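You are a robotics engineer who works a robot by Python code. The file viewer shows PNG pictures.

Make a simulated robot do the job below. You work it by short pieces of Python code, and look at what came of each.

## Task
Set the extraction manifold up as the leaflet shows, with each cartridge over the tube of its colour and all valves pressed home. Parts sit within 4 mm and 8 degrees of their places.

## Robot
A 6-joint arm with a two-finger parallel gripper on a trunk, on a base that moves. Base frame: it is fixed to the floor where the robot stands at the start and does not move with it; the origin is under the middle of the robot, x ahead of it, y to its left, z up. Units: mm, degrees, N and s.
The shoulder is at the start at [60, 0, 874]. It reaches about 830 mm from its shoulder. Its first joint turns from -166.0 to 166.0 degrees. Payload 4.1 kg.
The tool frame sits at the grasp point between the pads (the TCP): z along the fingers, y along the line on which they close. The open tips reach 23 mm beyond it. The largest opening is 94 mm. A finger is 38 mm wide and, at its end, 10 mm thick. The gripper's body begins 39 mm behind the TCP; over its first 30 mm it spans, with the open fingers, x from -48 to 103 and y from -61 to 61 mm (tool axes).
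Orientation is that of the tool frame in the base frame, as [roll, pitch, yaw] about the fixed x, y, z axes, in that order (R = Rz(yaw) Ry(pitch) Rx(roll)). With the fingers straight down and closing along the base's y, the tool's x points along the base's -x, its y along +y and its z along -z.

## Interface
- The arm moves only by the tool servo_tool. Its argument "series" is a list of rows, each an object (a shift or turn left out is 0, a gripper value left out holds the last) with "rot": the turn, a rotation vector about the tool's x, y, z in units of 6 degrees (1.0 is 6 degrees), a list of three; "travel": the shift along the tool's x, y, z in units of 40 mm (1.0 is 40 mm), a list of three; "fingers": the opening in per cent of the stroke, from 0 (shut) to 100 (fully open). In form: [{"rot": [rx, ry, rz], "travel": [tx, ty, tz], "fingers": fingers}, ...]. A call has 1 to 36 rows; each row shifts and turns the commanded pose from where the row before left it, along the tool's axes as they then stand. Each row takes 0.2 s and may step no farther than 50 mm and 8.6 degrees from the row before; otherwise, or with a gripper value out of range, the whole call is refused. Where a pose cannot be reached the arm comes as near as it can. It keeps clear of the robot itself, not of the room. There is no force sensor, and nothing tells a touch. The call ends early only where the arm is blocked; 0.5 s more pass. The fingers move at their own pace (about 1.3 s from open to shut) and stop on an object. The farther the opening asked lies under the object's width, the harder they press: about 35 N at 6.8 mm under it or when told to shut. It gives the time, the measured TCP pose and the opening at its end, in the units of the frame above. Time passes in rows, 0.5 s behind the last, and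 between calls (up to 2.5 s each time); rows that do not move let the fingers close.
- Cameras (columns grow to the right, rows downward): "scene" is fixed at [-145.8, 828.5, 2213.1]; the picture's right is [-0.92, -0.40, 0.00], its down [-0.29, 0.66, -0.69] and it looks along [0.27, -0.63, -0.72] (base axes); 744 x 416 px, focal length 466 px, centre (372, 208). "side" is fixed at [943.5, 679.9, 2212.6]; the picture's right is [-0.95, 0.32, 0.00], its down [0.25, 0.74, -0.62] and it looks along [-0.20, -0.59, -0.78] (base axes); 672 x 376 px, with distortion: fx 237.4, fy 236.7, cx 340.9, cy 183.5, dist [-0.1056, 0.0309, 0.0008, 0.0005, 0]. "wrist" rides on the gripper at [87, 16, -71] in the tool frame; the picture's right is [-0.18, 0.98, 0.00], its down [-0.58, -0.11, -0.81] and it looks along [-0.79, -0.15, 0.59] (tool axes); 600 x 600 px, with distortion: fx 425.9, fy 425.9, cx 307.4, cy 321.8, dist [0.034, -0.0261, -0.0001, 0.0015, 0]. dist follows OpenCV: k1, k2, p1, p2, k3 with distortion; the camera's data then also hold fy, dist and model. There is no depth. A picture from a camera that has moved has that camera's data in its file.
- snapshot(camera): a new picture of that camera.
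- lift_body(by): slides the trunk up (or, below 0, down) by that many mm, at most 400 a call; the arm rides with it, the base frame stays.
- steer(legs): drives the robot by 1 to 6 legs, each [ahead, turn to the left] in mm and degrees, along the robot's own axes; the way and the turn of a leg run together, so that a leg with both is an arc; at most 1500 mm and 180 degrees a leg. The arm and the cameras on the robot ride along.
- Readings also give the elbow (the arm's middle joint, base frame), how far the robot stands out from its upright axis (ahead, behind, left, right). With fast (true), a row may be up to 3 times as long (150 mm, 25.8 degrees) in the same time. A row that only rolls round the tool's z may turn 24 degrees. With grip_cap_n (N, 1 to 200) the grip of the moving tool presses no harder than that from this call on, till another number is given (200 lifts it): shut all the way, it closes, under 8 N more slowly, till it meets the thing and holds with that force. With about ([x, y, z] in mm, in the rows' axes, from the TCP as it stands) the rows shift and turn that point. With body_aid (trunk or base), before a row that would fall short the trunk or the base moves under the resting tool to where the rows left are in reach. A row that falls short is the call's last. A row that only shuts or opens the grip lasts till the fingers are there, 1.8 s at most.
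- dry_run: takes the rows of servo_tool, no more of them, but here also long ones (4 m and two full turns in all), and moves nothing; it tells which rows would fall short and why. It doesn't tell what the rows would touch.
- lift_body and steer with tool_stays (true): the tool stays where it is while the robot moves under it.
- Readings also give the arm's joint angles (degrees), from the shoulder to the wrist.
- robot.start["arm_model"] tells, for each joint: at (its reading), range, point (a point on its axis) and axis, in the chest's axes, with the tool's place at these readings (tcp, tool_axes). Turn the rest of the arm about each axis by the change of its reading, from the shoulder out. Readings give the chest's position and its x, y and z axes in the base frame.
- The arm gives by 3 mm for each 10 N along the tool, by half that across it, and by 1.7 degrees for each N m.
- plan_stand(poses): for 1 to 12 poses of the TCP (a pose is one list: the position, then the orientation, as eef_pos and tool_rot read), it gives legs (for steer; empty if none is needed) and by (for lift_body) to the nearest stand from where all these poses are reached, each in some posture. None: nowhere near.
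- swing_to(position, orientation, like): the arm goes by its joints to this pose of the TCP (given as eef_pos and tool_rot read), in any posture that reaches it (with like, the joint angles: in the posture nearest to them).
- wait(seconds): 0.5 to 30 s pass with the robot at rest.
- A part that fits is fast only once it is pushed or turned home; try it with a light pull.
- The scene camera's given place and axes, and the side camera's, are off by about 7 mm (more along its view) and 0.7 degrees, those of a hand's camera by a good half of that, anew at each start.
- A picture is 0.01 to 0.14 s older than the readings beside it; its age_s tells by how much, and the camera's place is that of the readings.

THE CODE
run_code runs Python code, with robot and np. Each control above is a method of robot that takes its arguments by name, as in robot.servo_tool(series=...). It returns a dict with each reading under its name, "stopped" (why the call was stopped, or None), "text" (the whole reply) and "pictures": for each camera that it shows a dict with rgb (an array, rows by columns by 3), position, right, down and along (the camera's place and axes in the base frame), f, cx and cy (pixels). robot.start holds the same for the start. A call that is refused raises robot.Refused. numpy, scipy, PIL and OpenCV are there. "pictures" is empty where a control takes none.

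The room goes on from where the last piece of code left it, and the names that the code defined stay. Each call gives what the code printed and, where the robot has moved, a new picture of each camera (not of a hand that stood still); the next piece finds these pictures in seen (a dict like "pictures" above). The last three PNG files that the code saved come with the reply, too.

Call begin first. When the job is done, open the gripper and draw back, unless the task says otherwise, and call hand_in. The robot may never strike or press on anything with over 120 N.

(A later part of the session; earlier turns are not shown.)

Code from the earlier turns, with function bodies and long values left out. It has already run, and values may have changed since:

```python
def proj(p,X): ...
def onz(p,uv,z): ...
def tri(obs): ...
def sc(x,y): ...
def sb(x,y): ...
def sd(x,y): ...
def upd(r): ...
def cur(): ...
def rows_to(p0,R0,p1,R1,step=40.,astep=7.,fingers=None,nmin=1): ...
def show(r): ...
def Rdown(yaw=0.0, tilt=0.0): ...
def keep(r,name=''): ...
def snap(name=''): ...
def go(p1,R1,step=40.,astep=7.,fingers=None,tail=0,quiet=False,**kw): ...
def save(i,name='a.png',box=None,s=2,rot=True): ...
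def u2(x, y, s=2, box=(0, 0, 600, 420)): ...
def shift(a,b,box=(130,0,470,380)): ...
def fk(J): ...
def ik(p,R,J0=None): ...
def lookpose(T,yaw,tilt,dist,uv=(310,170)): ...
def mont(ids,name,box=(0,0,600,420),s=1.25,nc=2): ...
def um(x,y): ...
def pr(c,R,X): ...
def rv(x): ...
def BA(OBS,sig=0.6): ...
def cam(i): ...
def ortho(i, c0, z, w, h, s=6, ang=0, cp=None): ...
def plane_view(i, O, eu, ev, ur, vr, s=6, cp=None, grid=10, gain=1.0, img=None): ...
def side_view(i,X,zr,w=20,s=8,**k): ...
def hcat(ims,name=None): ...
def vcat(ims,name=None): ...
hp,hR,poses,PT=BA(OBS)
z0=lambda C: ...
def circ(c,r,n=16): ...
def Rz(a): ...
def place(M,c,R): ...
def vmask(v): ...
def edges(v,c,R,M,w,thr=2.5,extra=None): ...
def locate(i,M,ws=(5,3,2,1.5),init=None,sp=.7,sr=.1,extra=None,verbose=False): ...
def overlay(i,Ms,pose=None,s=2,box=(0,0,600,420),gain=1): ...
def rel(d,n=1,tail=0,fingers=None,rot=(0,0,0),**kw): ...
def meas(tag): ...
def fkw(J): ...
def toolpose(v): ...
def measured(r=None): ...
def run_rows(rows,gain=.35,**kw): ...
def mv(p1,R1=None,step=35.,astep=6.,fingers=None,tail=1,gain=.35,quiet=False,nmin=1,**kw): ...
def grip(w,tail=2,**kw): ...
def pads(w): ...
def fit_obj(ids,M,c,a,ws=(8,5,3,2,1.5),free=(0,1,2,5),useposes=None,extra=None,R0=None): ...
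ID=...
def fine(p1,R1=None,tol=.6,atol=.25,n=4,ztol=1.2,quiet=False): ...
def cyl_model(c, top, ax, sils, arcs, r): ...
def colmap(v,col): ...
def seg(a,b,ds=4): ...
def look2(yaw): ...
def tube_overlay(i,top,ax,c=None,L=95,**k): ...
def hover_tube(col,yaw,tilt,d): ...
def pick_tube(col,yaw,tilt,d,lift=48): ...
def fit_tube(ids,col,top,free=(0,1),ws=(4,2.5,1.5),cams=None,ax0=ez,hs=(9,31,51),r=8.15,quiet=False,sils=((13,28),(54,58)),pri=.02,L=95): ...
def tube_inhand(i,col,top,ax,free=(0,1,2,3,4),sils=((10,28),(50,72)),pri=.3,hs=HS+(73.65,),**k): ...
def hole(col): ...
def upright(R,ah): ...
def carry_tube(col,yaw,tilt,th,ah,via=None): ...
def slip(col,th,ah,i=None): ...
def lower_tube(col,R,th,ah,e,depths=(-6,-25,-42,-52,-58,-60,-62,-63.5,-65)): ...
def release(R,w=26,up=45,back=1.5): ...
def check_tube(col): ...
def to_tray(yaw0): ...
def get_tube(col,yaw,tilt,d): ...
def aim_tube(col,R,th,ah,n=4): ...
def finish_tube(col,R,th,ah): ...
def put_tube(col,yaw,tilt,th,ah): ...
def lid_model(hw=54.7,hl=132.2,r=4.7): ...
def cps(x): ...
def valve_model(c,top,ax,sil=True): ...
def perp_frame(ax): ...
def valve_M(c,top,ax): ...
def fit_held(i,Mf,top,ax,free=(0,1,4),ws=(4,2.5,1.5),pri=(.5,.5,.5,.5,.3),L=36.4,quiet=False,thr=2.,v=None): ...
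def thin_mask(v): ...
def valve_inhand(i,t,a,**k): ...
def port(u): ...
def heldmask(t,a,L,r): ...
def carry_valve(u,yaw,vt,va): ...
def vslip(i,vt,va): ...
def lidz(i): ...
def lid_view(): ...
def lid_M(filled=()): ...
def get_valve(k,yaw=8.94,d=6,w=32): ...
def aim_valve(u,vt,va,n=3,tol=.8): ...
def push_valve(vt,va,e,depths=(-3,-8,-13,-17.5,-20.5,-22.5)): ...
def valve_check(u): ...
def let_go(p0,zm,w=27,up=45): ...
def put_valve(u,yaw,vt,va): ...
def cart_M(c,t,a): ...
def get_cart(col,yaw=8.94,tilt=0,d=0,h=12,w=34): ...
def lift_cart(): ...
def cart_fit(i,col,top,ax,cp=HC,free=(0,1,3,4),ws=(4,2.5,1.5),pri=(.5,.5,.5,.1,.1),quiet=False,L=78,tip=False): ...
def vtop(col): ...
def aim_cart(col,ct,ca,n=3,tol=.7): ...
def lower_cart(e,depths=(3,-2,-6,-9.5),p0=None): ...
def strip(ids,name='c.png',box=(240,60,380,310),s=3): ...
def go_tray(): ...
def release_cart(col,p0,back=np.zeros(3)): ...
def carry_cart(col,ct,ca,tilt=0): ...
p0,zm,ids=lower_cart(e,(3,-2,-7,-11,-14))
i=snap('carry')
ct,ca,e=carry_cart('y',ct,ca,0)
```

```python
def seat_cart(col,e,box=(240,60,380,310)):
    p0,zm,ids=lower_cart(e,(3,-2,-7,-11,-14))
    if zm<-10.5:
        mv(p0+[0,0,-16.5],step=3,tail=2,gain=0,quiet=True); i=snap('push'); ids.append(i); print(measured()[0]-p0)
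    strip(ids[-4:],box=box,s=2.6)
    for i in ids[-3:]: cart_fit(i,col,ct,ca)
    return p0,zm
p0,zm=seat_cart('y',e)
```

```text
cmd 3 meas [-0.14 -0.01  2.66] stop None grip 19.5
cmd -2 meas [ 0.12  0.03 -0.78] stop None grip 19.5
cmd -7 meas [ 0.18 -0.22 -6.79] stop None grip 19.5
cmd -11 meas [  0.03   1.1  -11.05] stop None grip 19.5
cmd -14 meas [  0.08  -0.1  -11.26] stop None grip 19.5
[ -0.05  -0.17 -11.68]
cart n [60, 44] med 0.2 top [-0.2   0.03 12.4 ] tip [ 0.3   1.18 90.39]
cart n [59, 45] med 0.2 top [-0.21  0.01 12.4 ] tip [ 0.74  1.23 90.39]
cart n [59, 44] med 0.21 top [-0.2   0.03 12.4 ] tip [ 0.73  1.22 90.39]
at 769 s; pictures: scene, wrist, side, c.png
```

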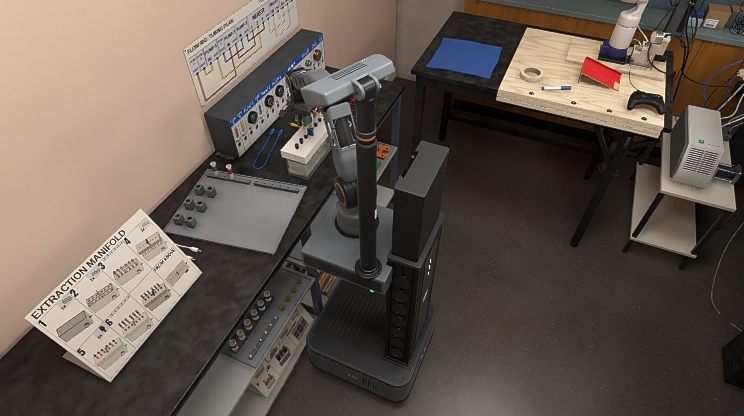

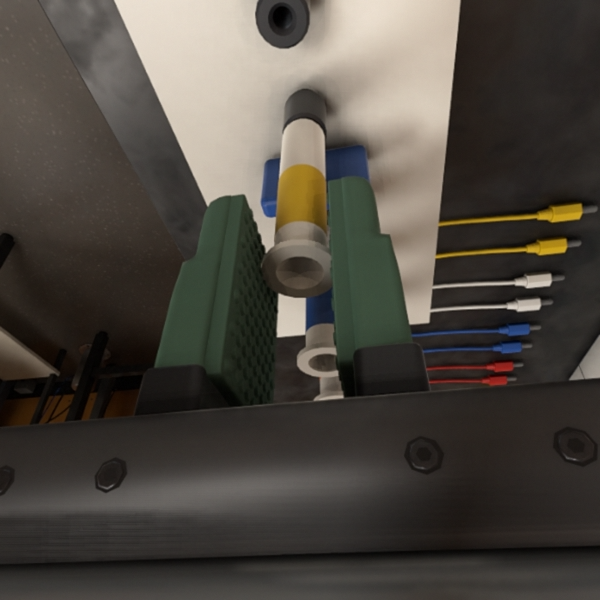

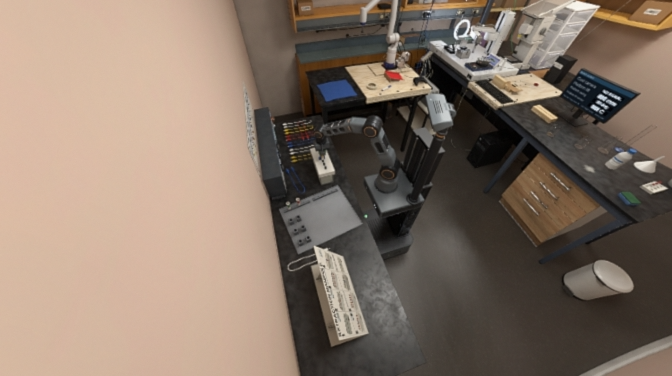

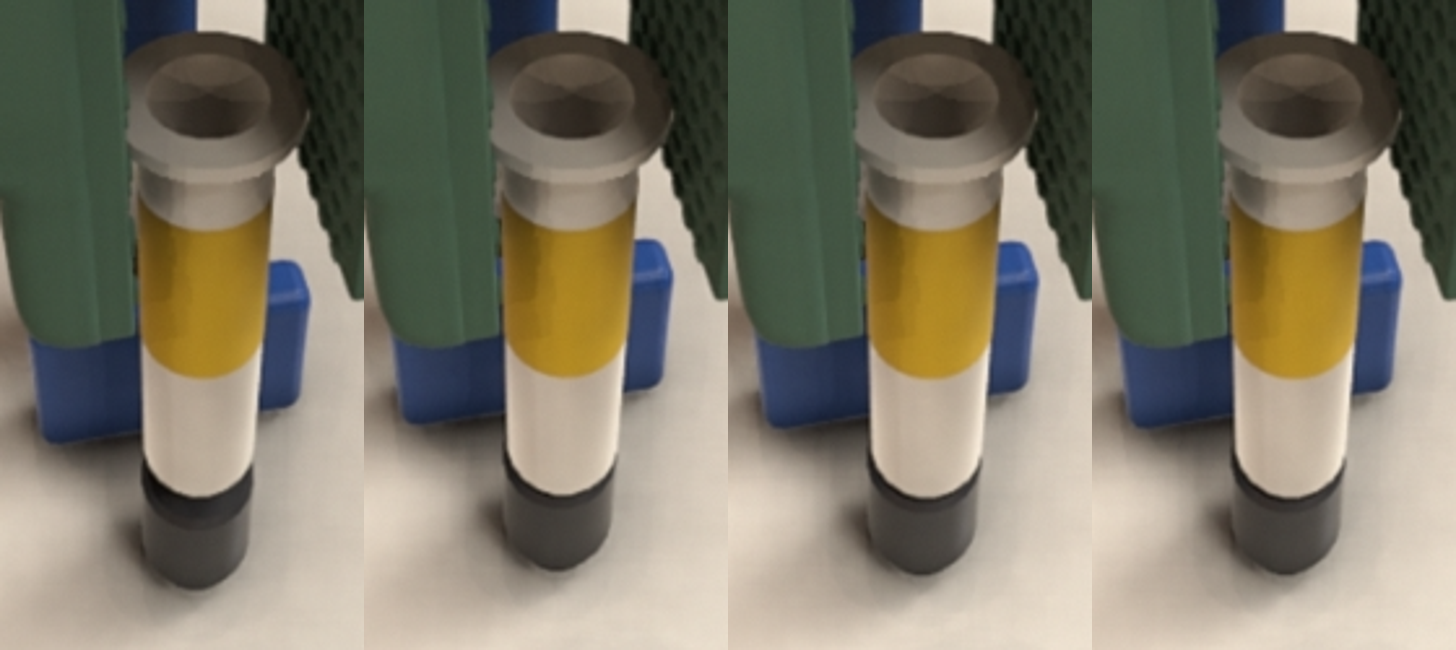

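```python
release_cart('y',p0)
```

```text
[  0.05  -0.07 -11.29]
grip 31.6 t 770.8 e [-0.61  0.15  0.57]
[ -0.61   0.15 -12.93]
[-0.56 -0.89  0.42]
at 772 s; pictures: scene, wrist, side, c.png, b.png
```

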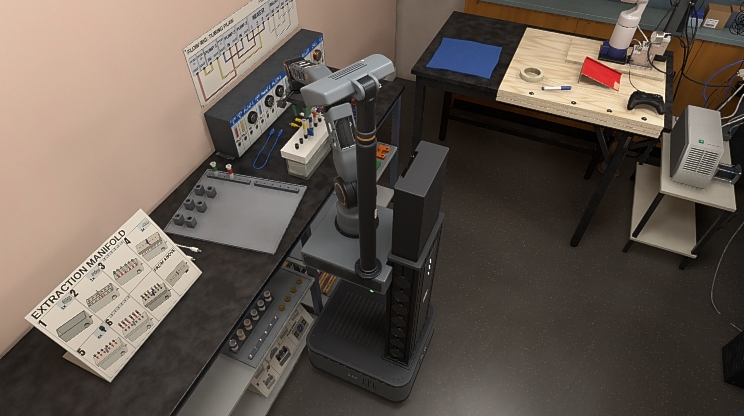

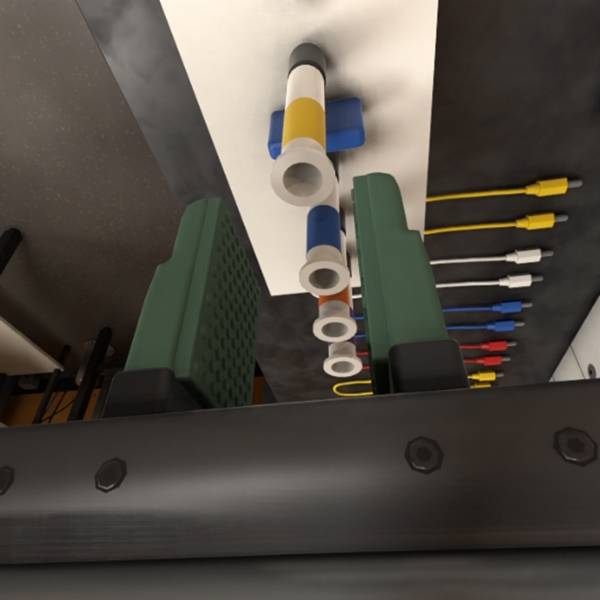

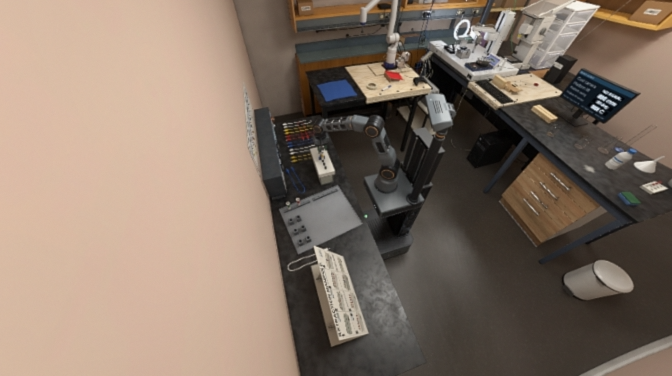

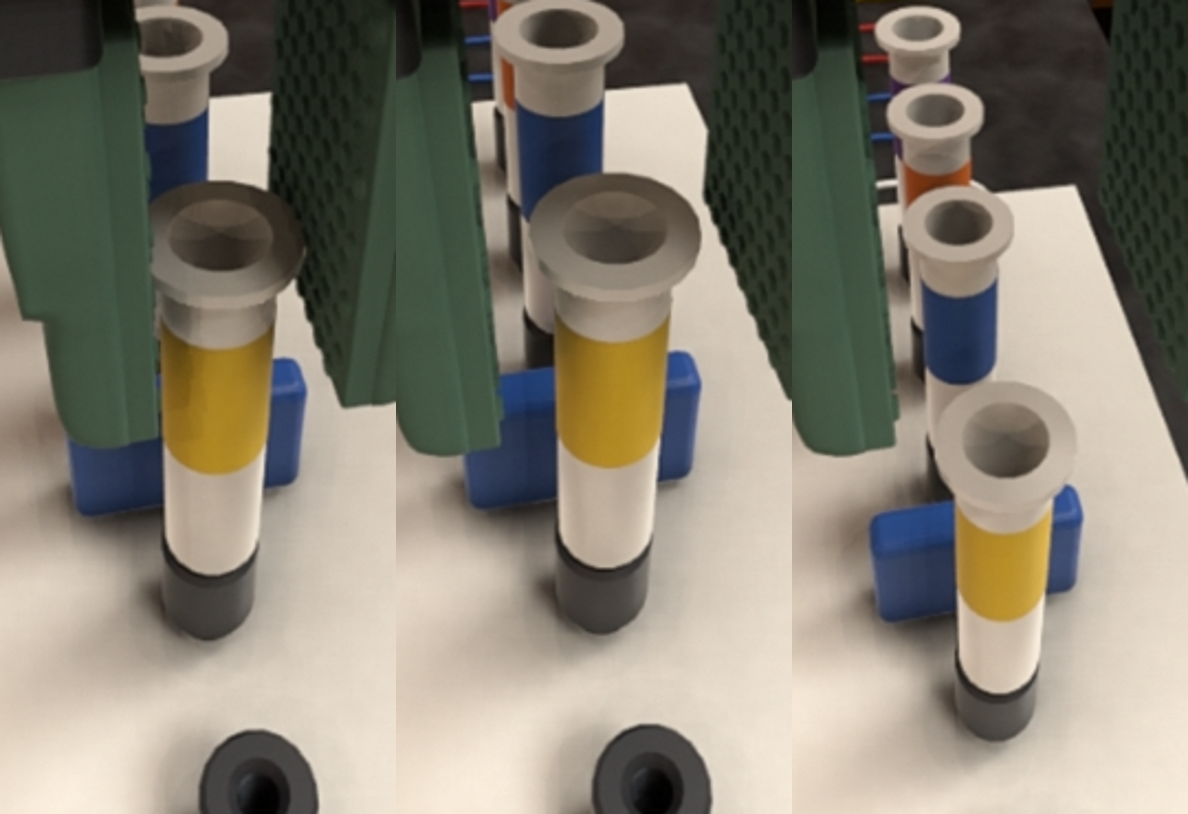

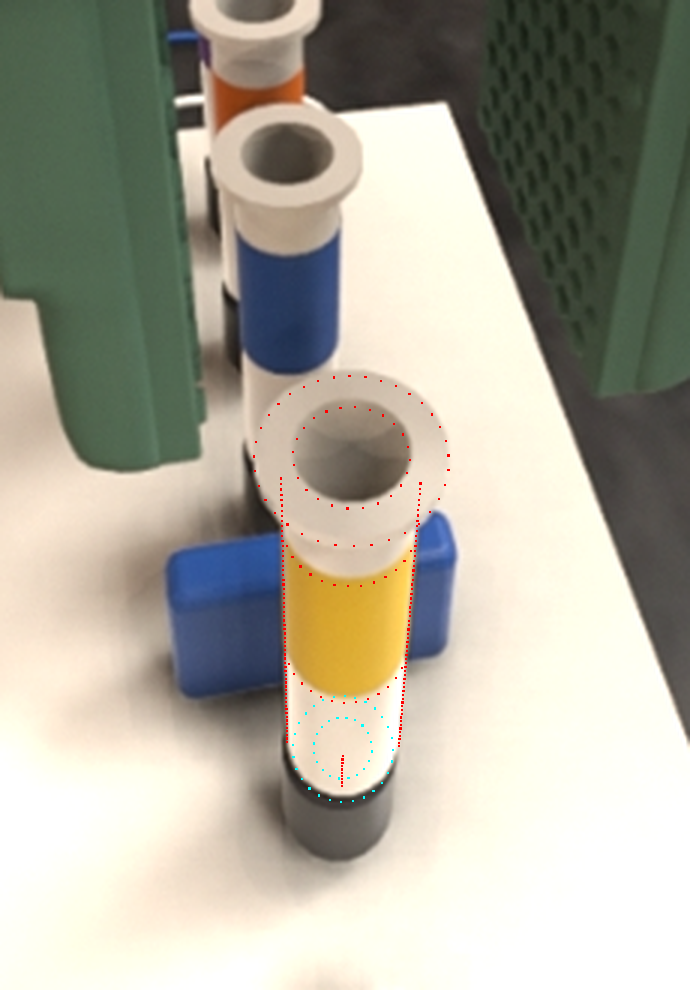

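```python
go_tray()
i,ct,ca=get_cart('r',yaw=8.94)
```

```text
fine 1 t 780.1 err [ 0.46 -0.29  0.01] aerr [-0.22  0.03  0.08]
fit n 26 med 0.35 c [ 931.24 -223.97  944.4 ] rot [0. 0. 0.]
fine 2 t 782.4 err [-0.25 -0.13  0.22] aerr [-0.18  0.01  0.05]
fit n 20 med 0.26 c [ 931.5  -224.29  944.4 ] rot [0. 0. 0.]
grip 19.8 t 784.2 e [-0.27 -0.32  0.19]
exp [-0.42  0.39 12.29] [-0.5   0.69 90.29]
cart n [56, 45] med 0.18 top [-0.52  0.07 12.29] tip [-0.38  1.4  90.28]
at 786 s; pictures: scene, wrist, side, b.png, c.png
```

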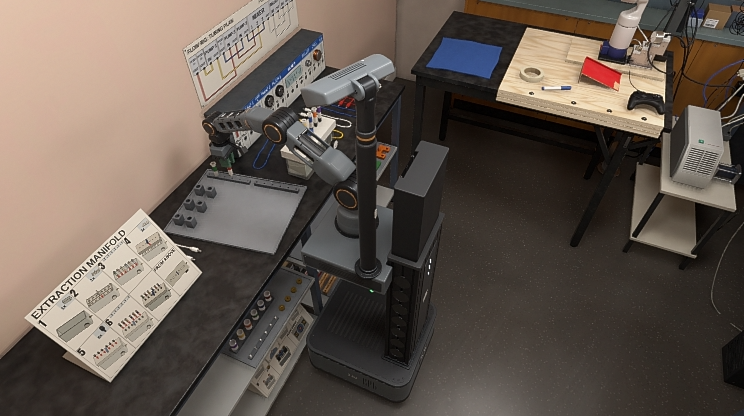

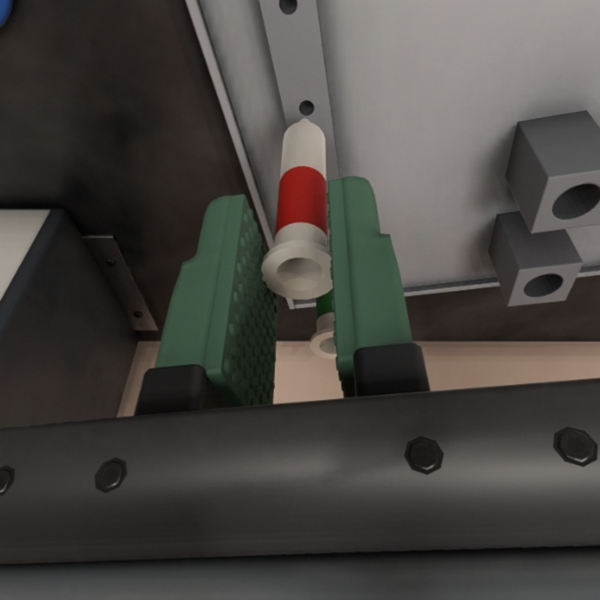

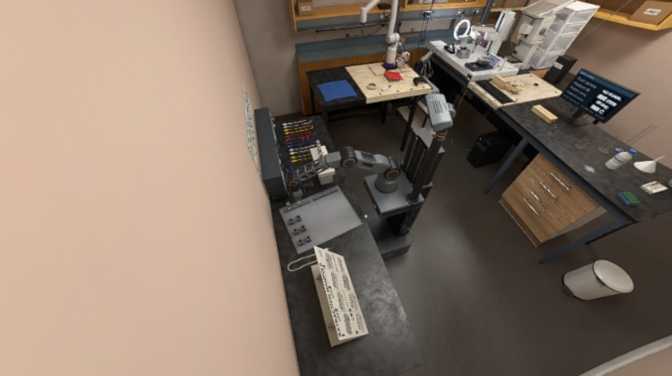

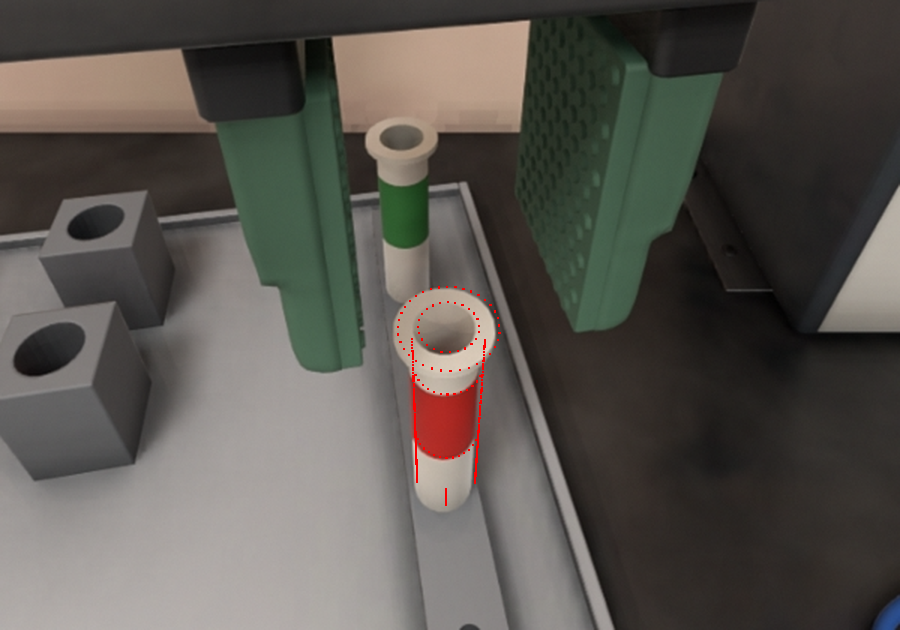

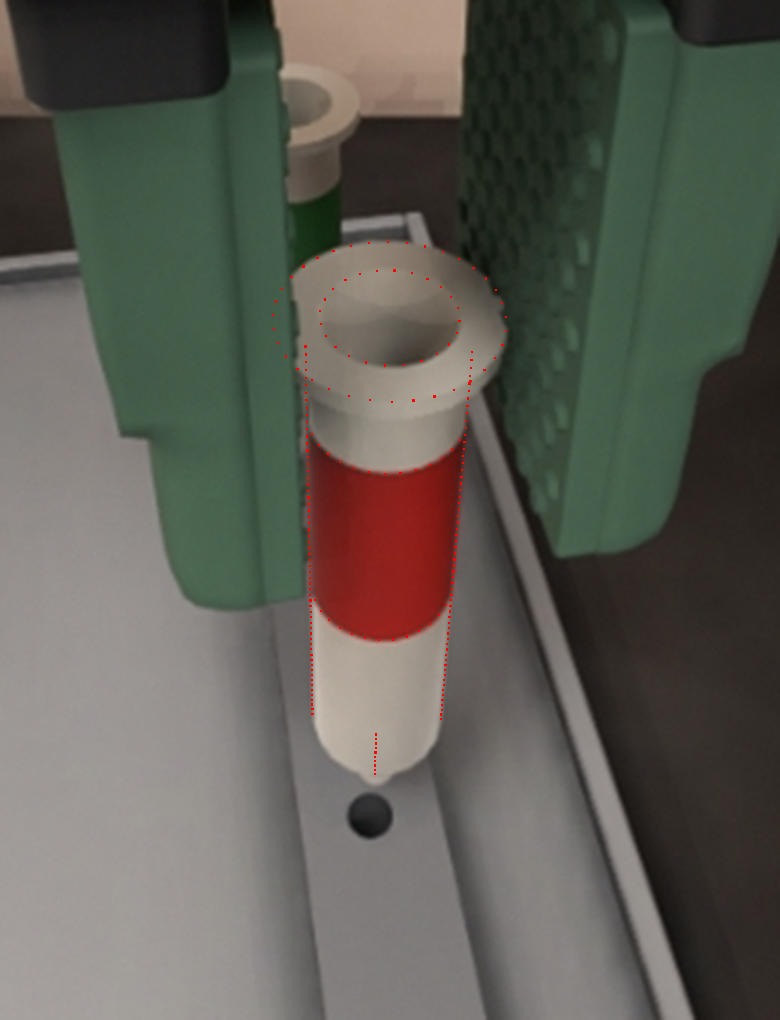

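```python
lift_cart(); mv([830,-290,1160],Rdown(-30,0),step=22,astep=5,tail=3,quiet=True)
i=snap('carry'); ct,ca=cart_fit(i,'r',ct,ca,tip=True)
overlay(i,[cart_M(hp,ct,ca)],ID,s=2,box=(170,40,430,380)).save('c.png')
ct,ca,e=carry_cart('r',ct,ca,0)
```

```text
cart n [68, 44] med 0.2 top [-0.43  0.08 12.29] tip [-0.46  1.31 90.28]
fine 0 t 795.9 err [-0.77  0.15  0.48] aerr [ 0.07  0.01 -0.17]
cart n [59, 45] med 0.17 top [-0.53  0.13 12.29] tip [-0.34  1.35 90.28]
aim [-0.93  0.38 11.21] by readings [-0.74  0.38 11.48] axis [ 0. -0.  1.]
aim [ 0.58  0.35 11.42] by readings [ 0.97  0.23 11.31] axis [ 0. -0.  1.]
aim [-0.34 -0.21 11.2 ] by readings [ 0.31 -0.21 11.24] axis [-0. -0.  1.]
at 797 s; pictures: scene, wrist, side, c.png, a.png
```

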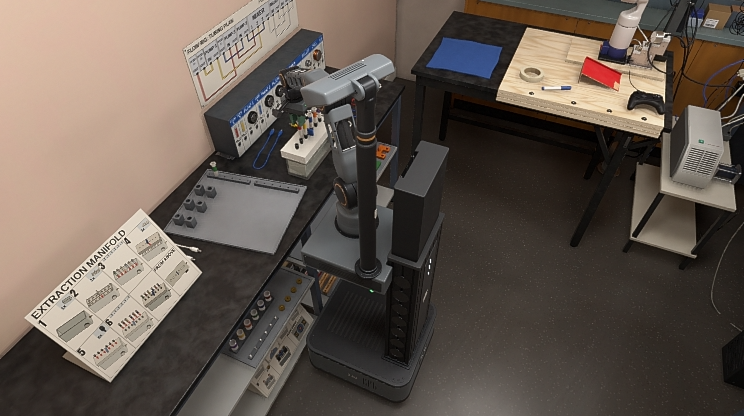

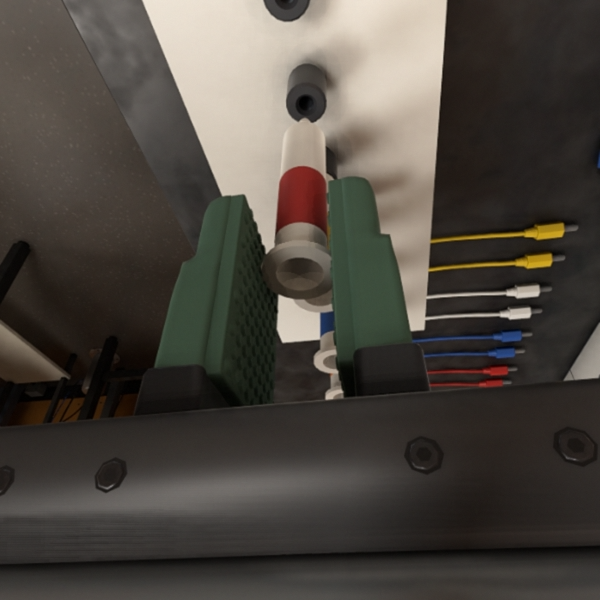

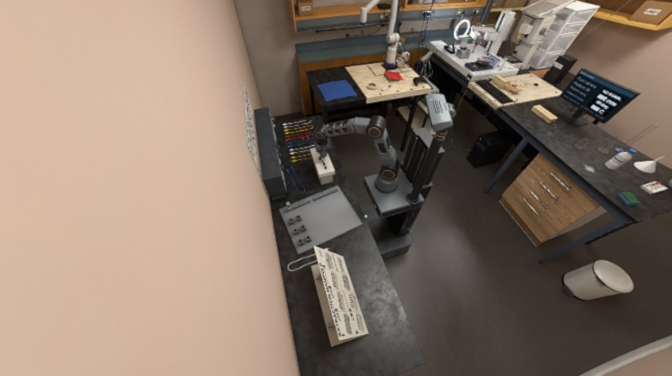

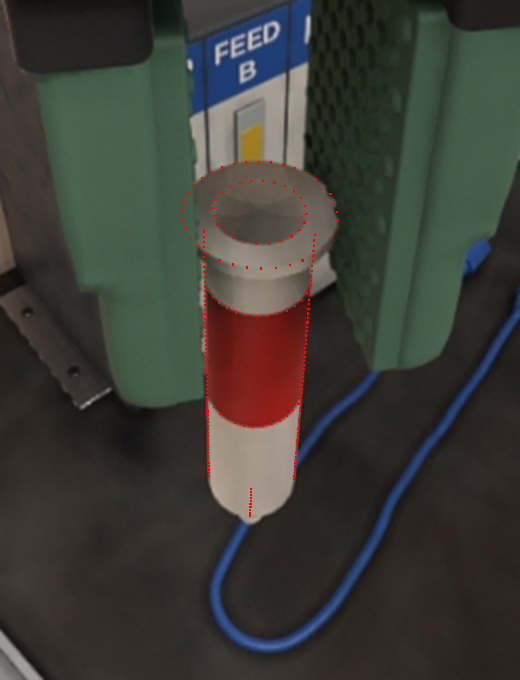

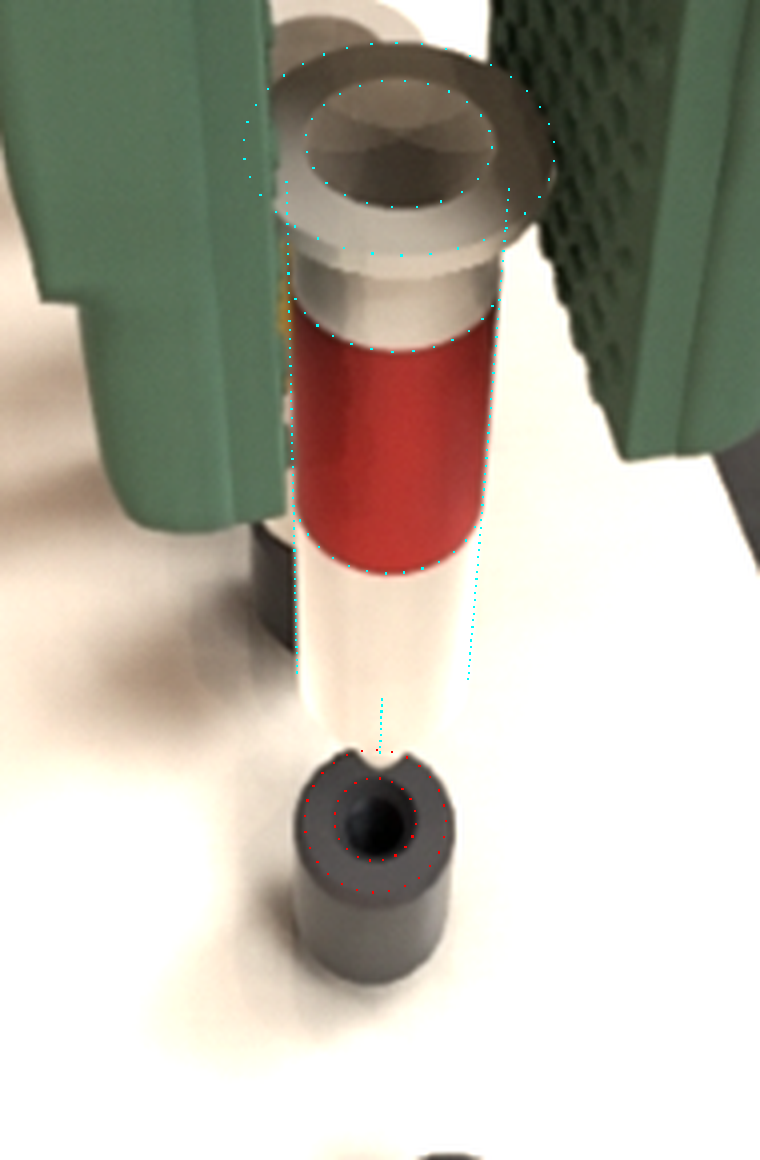

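```python
p0,zm=seat_cart('r',e)
```

```text
cmd 3 meas [-0.56 -0.63  2.61] stop None grip 19.8
cmd -2 meas [-0.52 -0.23 -2.54] stop None grip 19.8
cmd -7 meas [-0.59 -0.37 -7.61] stop None grip 19.8
cmd -11 meas [  0.    -0.24 -10.78] stop None grip 19.8
cmd -14 meas [  0.2   -0.08 -11.79] stop None grip 19.8
[ -0.05  -0.5  -11.67]
cart n [59, 45] med 0.18 top [-0.55  0.1  12.29] tip [-0.19  1.38 90.28]
cart n [59, 45] med 0.19 top [-0.56  0.14 12.29] tip [-0.14  1.37 90.28]
cart n [59, 44] med 0.19 top [-0.57  0.13 12.29] tip [ 0.14  1.44 90.28]
at 803 s; pictures: scene, wrist, side, c.png
```

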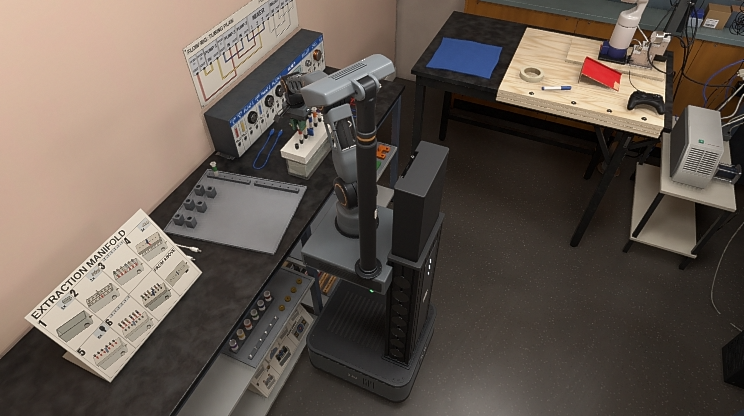

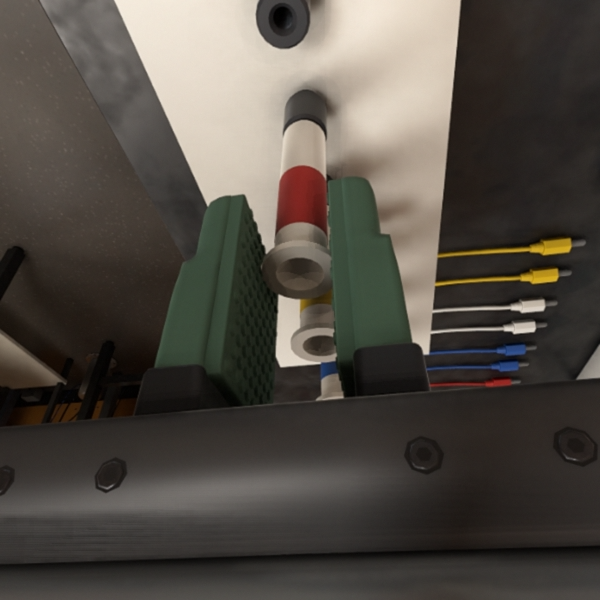

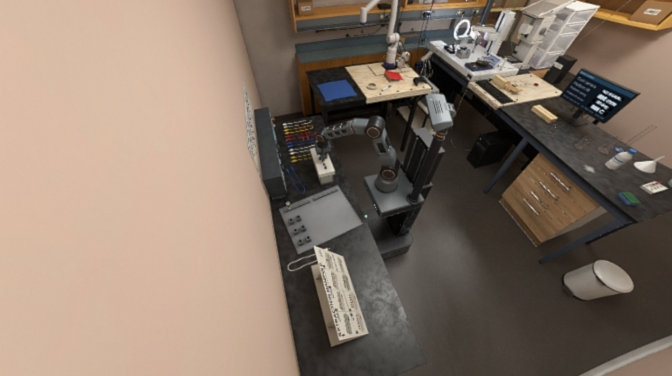

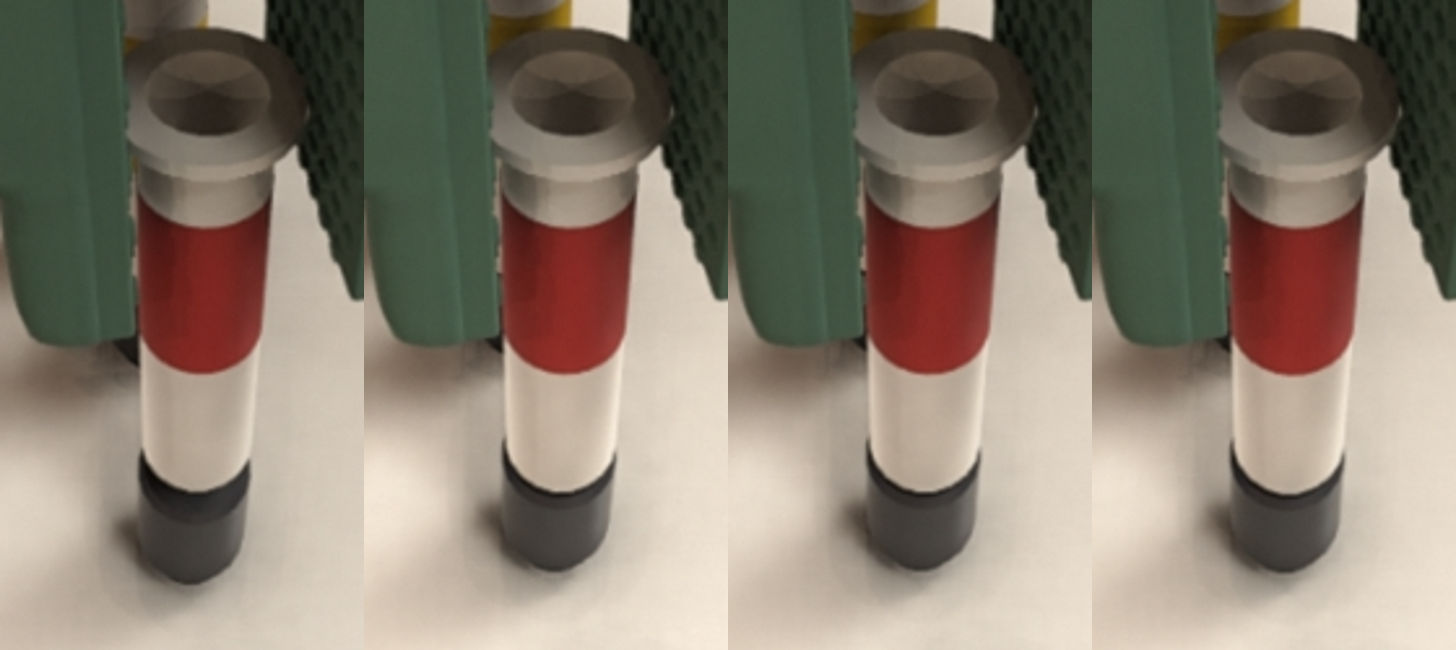

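```python
release_cart('r',p0)
```

```text
[  0.14  -0.17 -11.82]
grip 31.5 t 804.6 e [ 0.15 -0.36 -1.42]
[  0.15  -0.36 -14.92]
[-0.64 -0.09 -1.17]
at 806 s; pictures: scene, wrist, side, c.png, b.png
```

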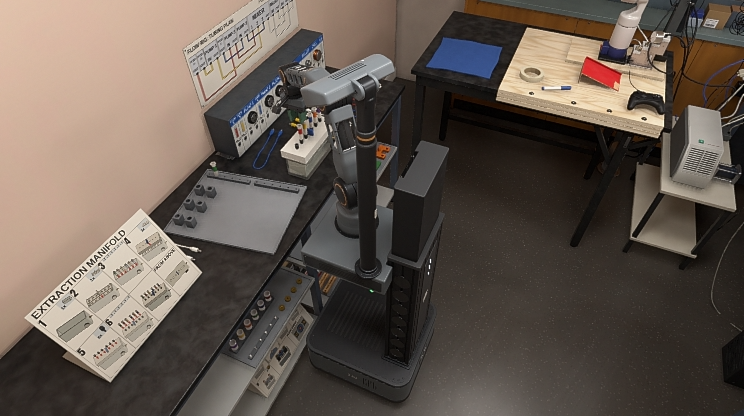

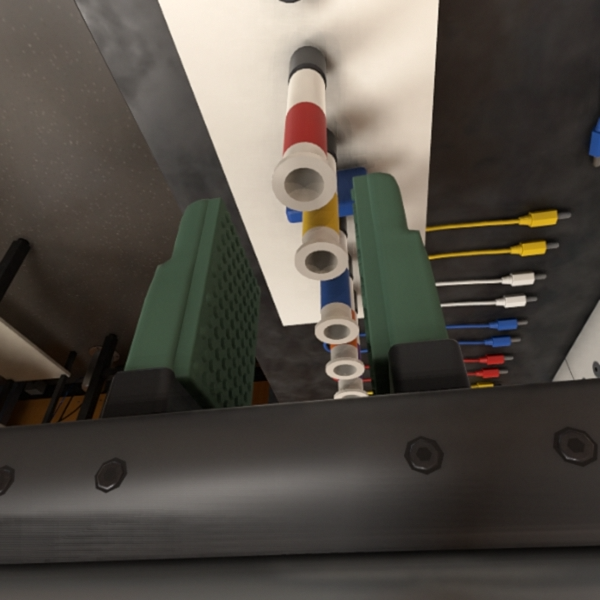

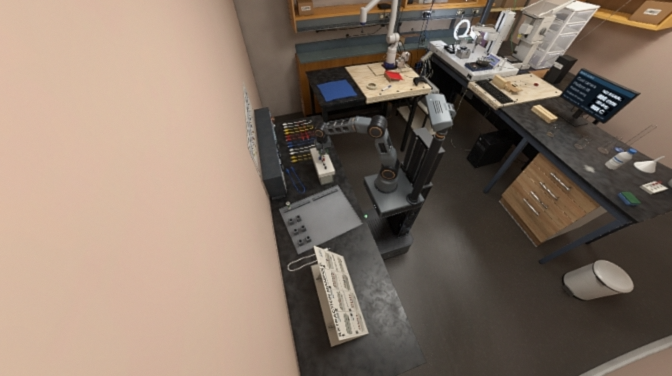

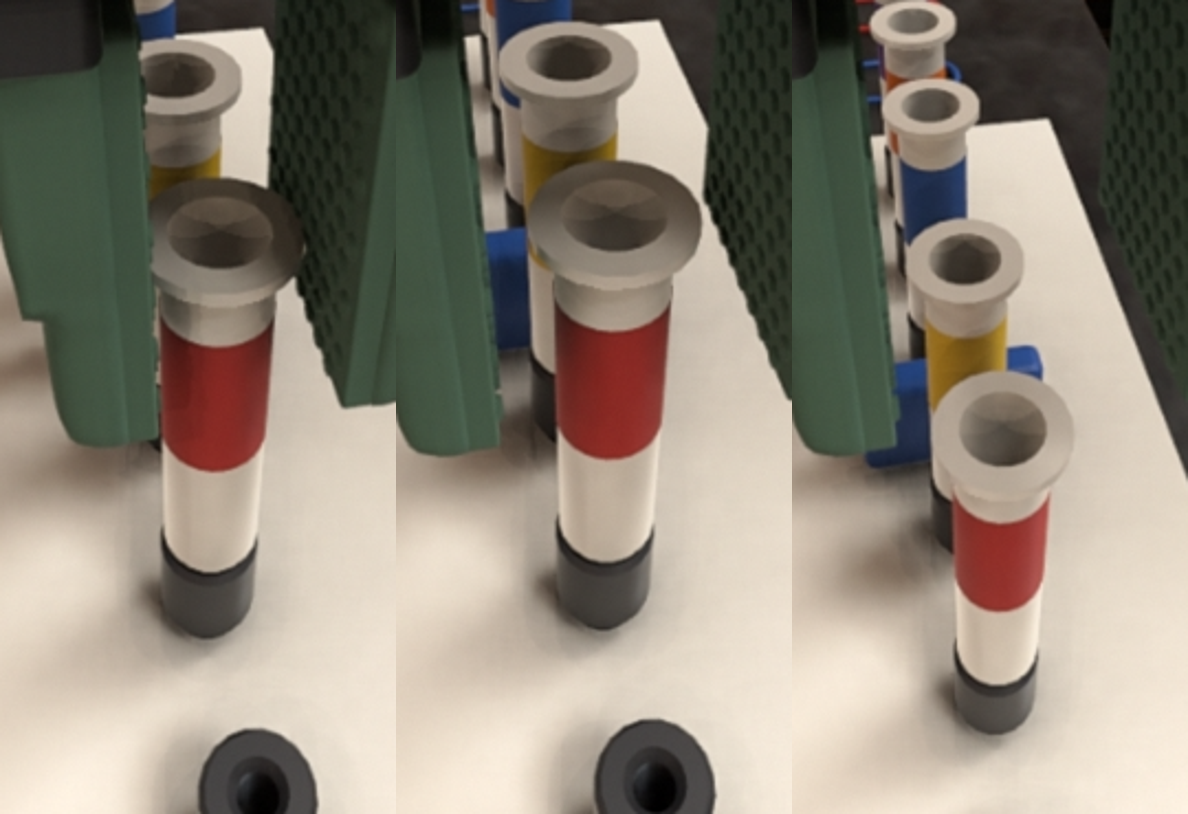

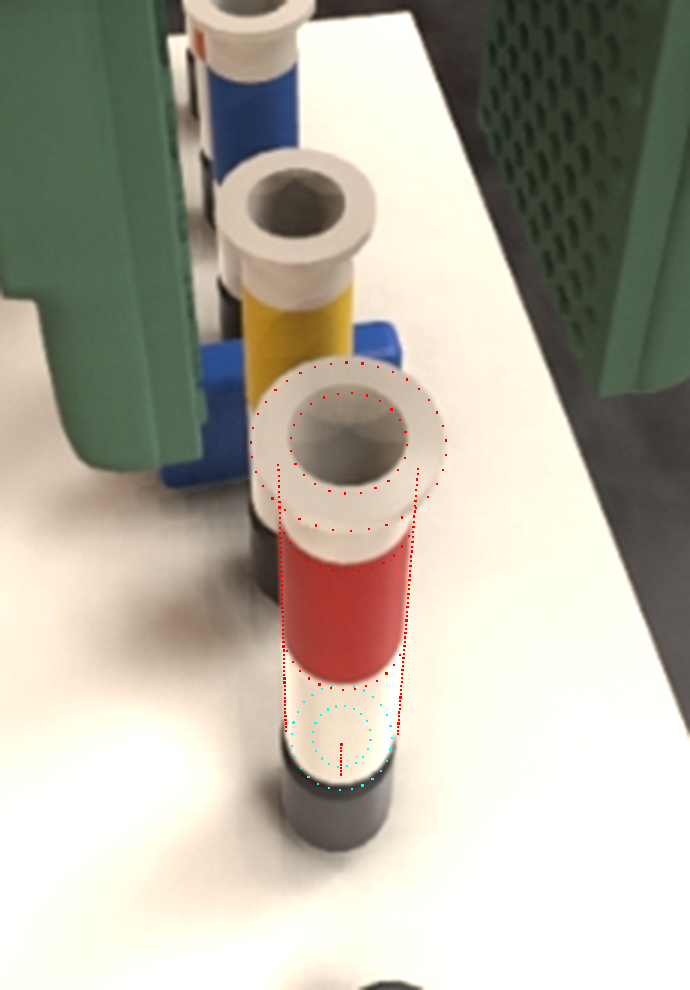

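```python
go_tray()
i,ct,ca=get_cart('g',yaw=8.94,tilt=9,d=2)
```

```text
fine 1 t 814.3 err [ 0.27 -0.26 -0.55] aerr [-0.11 -0.34 -0.1 ]
fit n 26 med 0.34 c [ 998.54 -214.1   944.4 ] rot [0. 0. 0.]
fine 3 t 817.6 err [-0.57 -0.29  0.35] aerr [-0.43 -0.17 -0.  ]
fit n 23 med 0.43 c [ 998.7  -213.75  944.4 ] rot [0. 0. 0.]
grip 19.5 t 819.4 e [-0.43 -0.3  -0.04]
exp [-0.54 -0.01 12.36] [11.81  0.63 89.37]
cart n [56, 44] med 0.34 top [-0.26  0.07 12.36] tip [12.08  1.41 89.37]
at 821 s; pictures: scene, wrist, side, b.png, c.png
```

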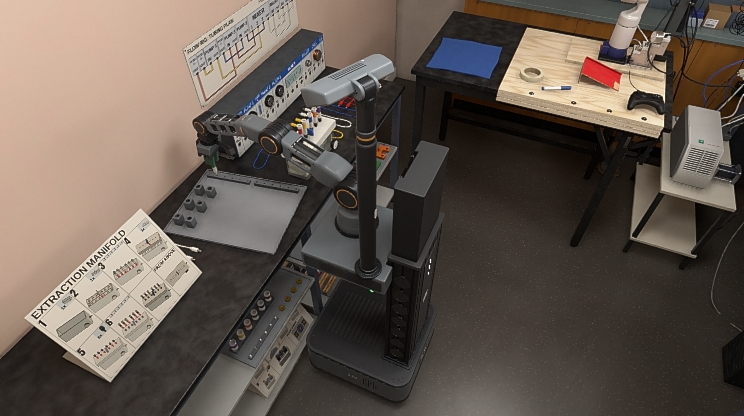

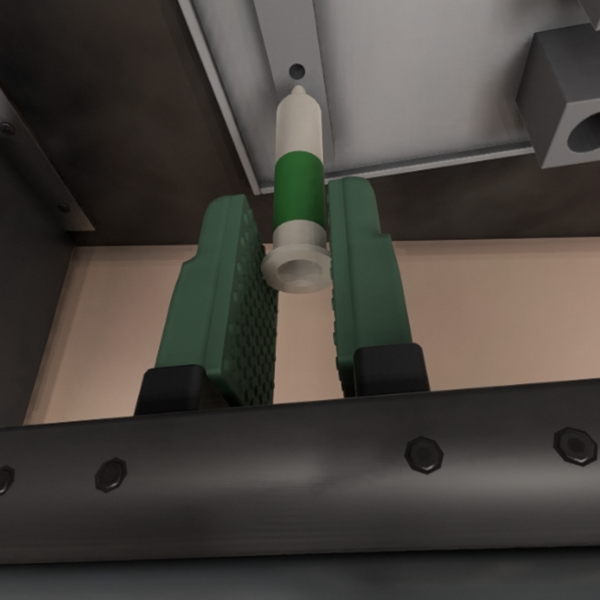

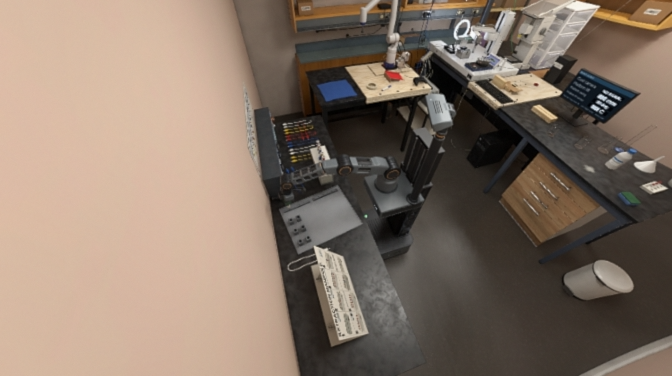

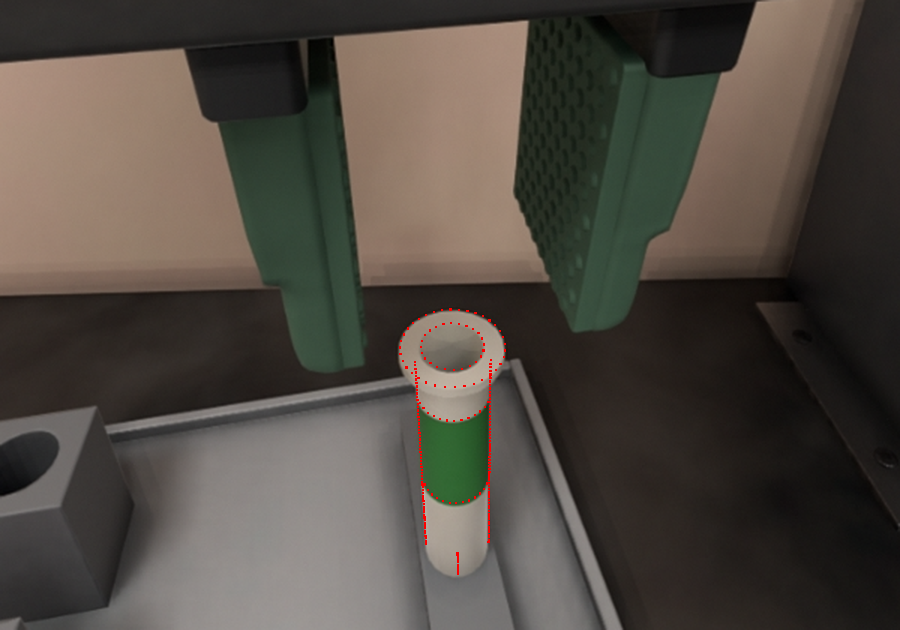

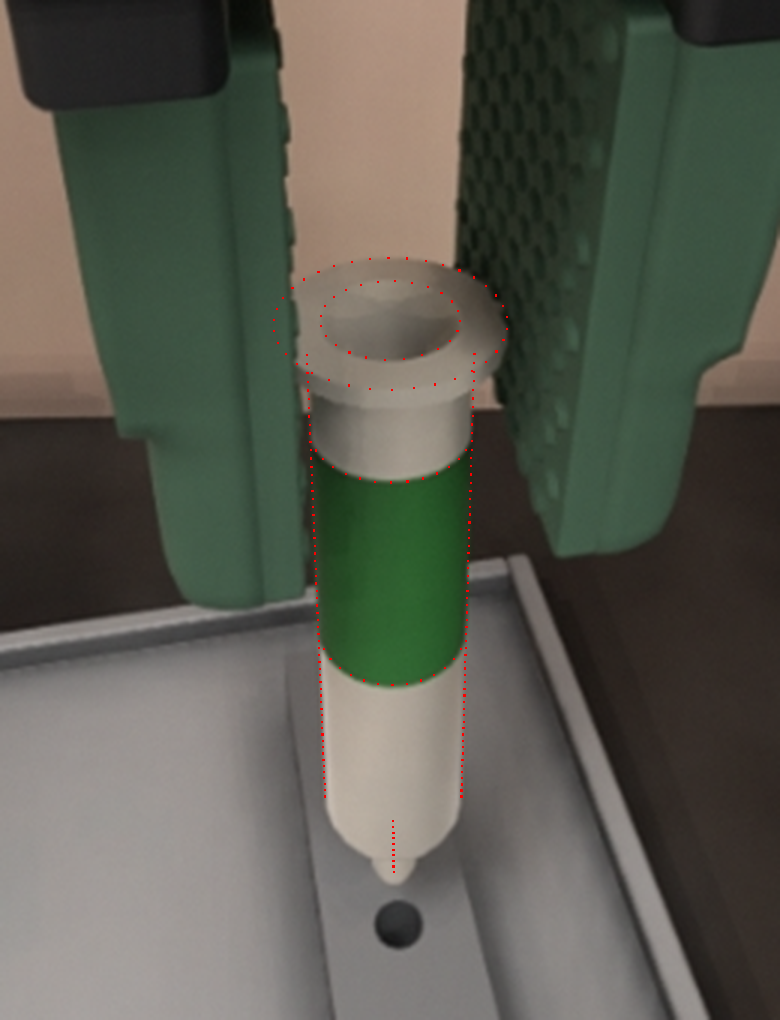

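```python
lift_cart(); mv([830,-270,1160],Rdown(-30,9),step=22,astep=5,tail=3,quiet=True)
i=snap('carry'); ct,ca=cart_fit(i,'g',ct,ca,tip=True)
overlay(i,[cart_M(hp,ct,ca)],ID,s=2,box=(170,40,430,380)).save('c.png')
ct,ca,e=carry_cart('g',ct,ca,9)
```

```text
cart n [73, 39] med 0.37 top [-0.23  0.06 12.36] tip [12.03  1.4  89.38]
fine 0 t 831.4 err [-0.59  0.3  -0.41] aerr [ 0.1   0.09 -0.17]
cart n [55, 41] med 0.34 top [-0.26  0.17 12.36] tip [12.25  1.34 89.34]
aim [-0.73  0.63 10.51] by readings [-0.81  0.68 10.59] axis [ 0. -0.  1.]
aim [ 0.19  0.42 10.69] by readings [ 0.54  0.05 10.58] axis [ 0. -0.  1.]
at 832 s; pictures: scene, wrist, side, c.png, a.png
```

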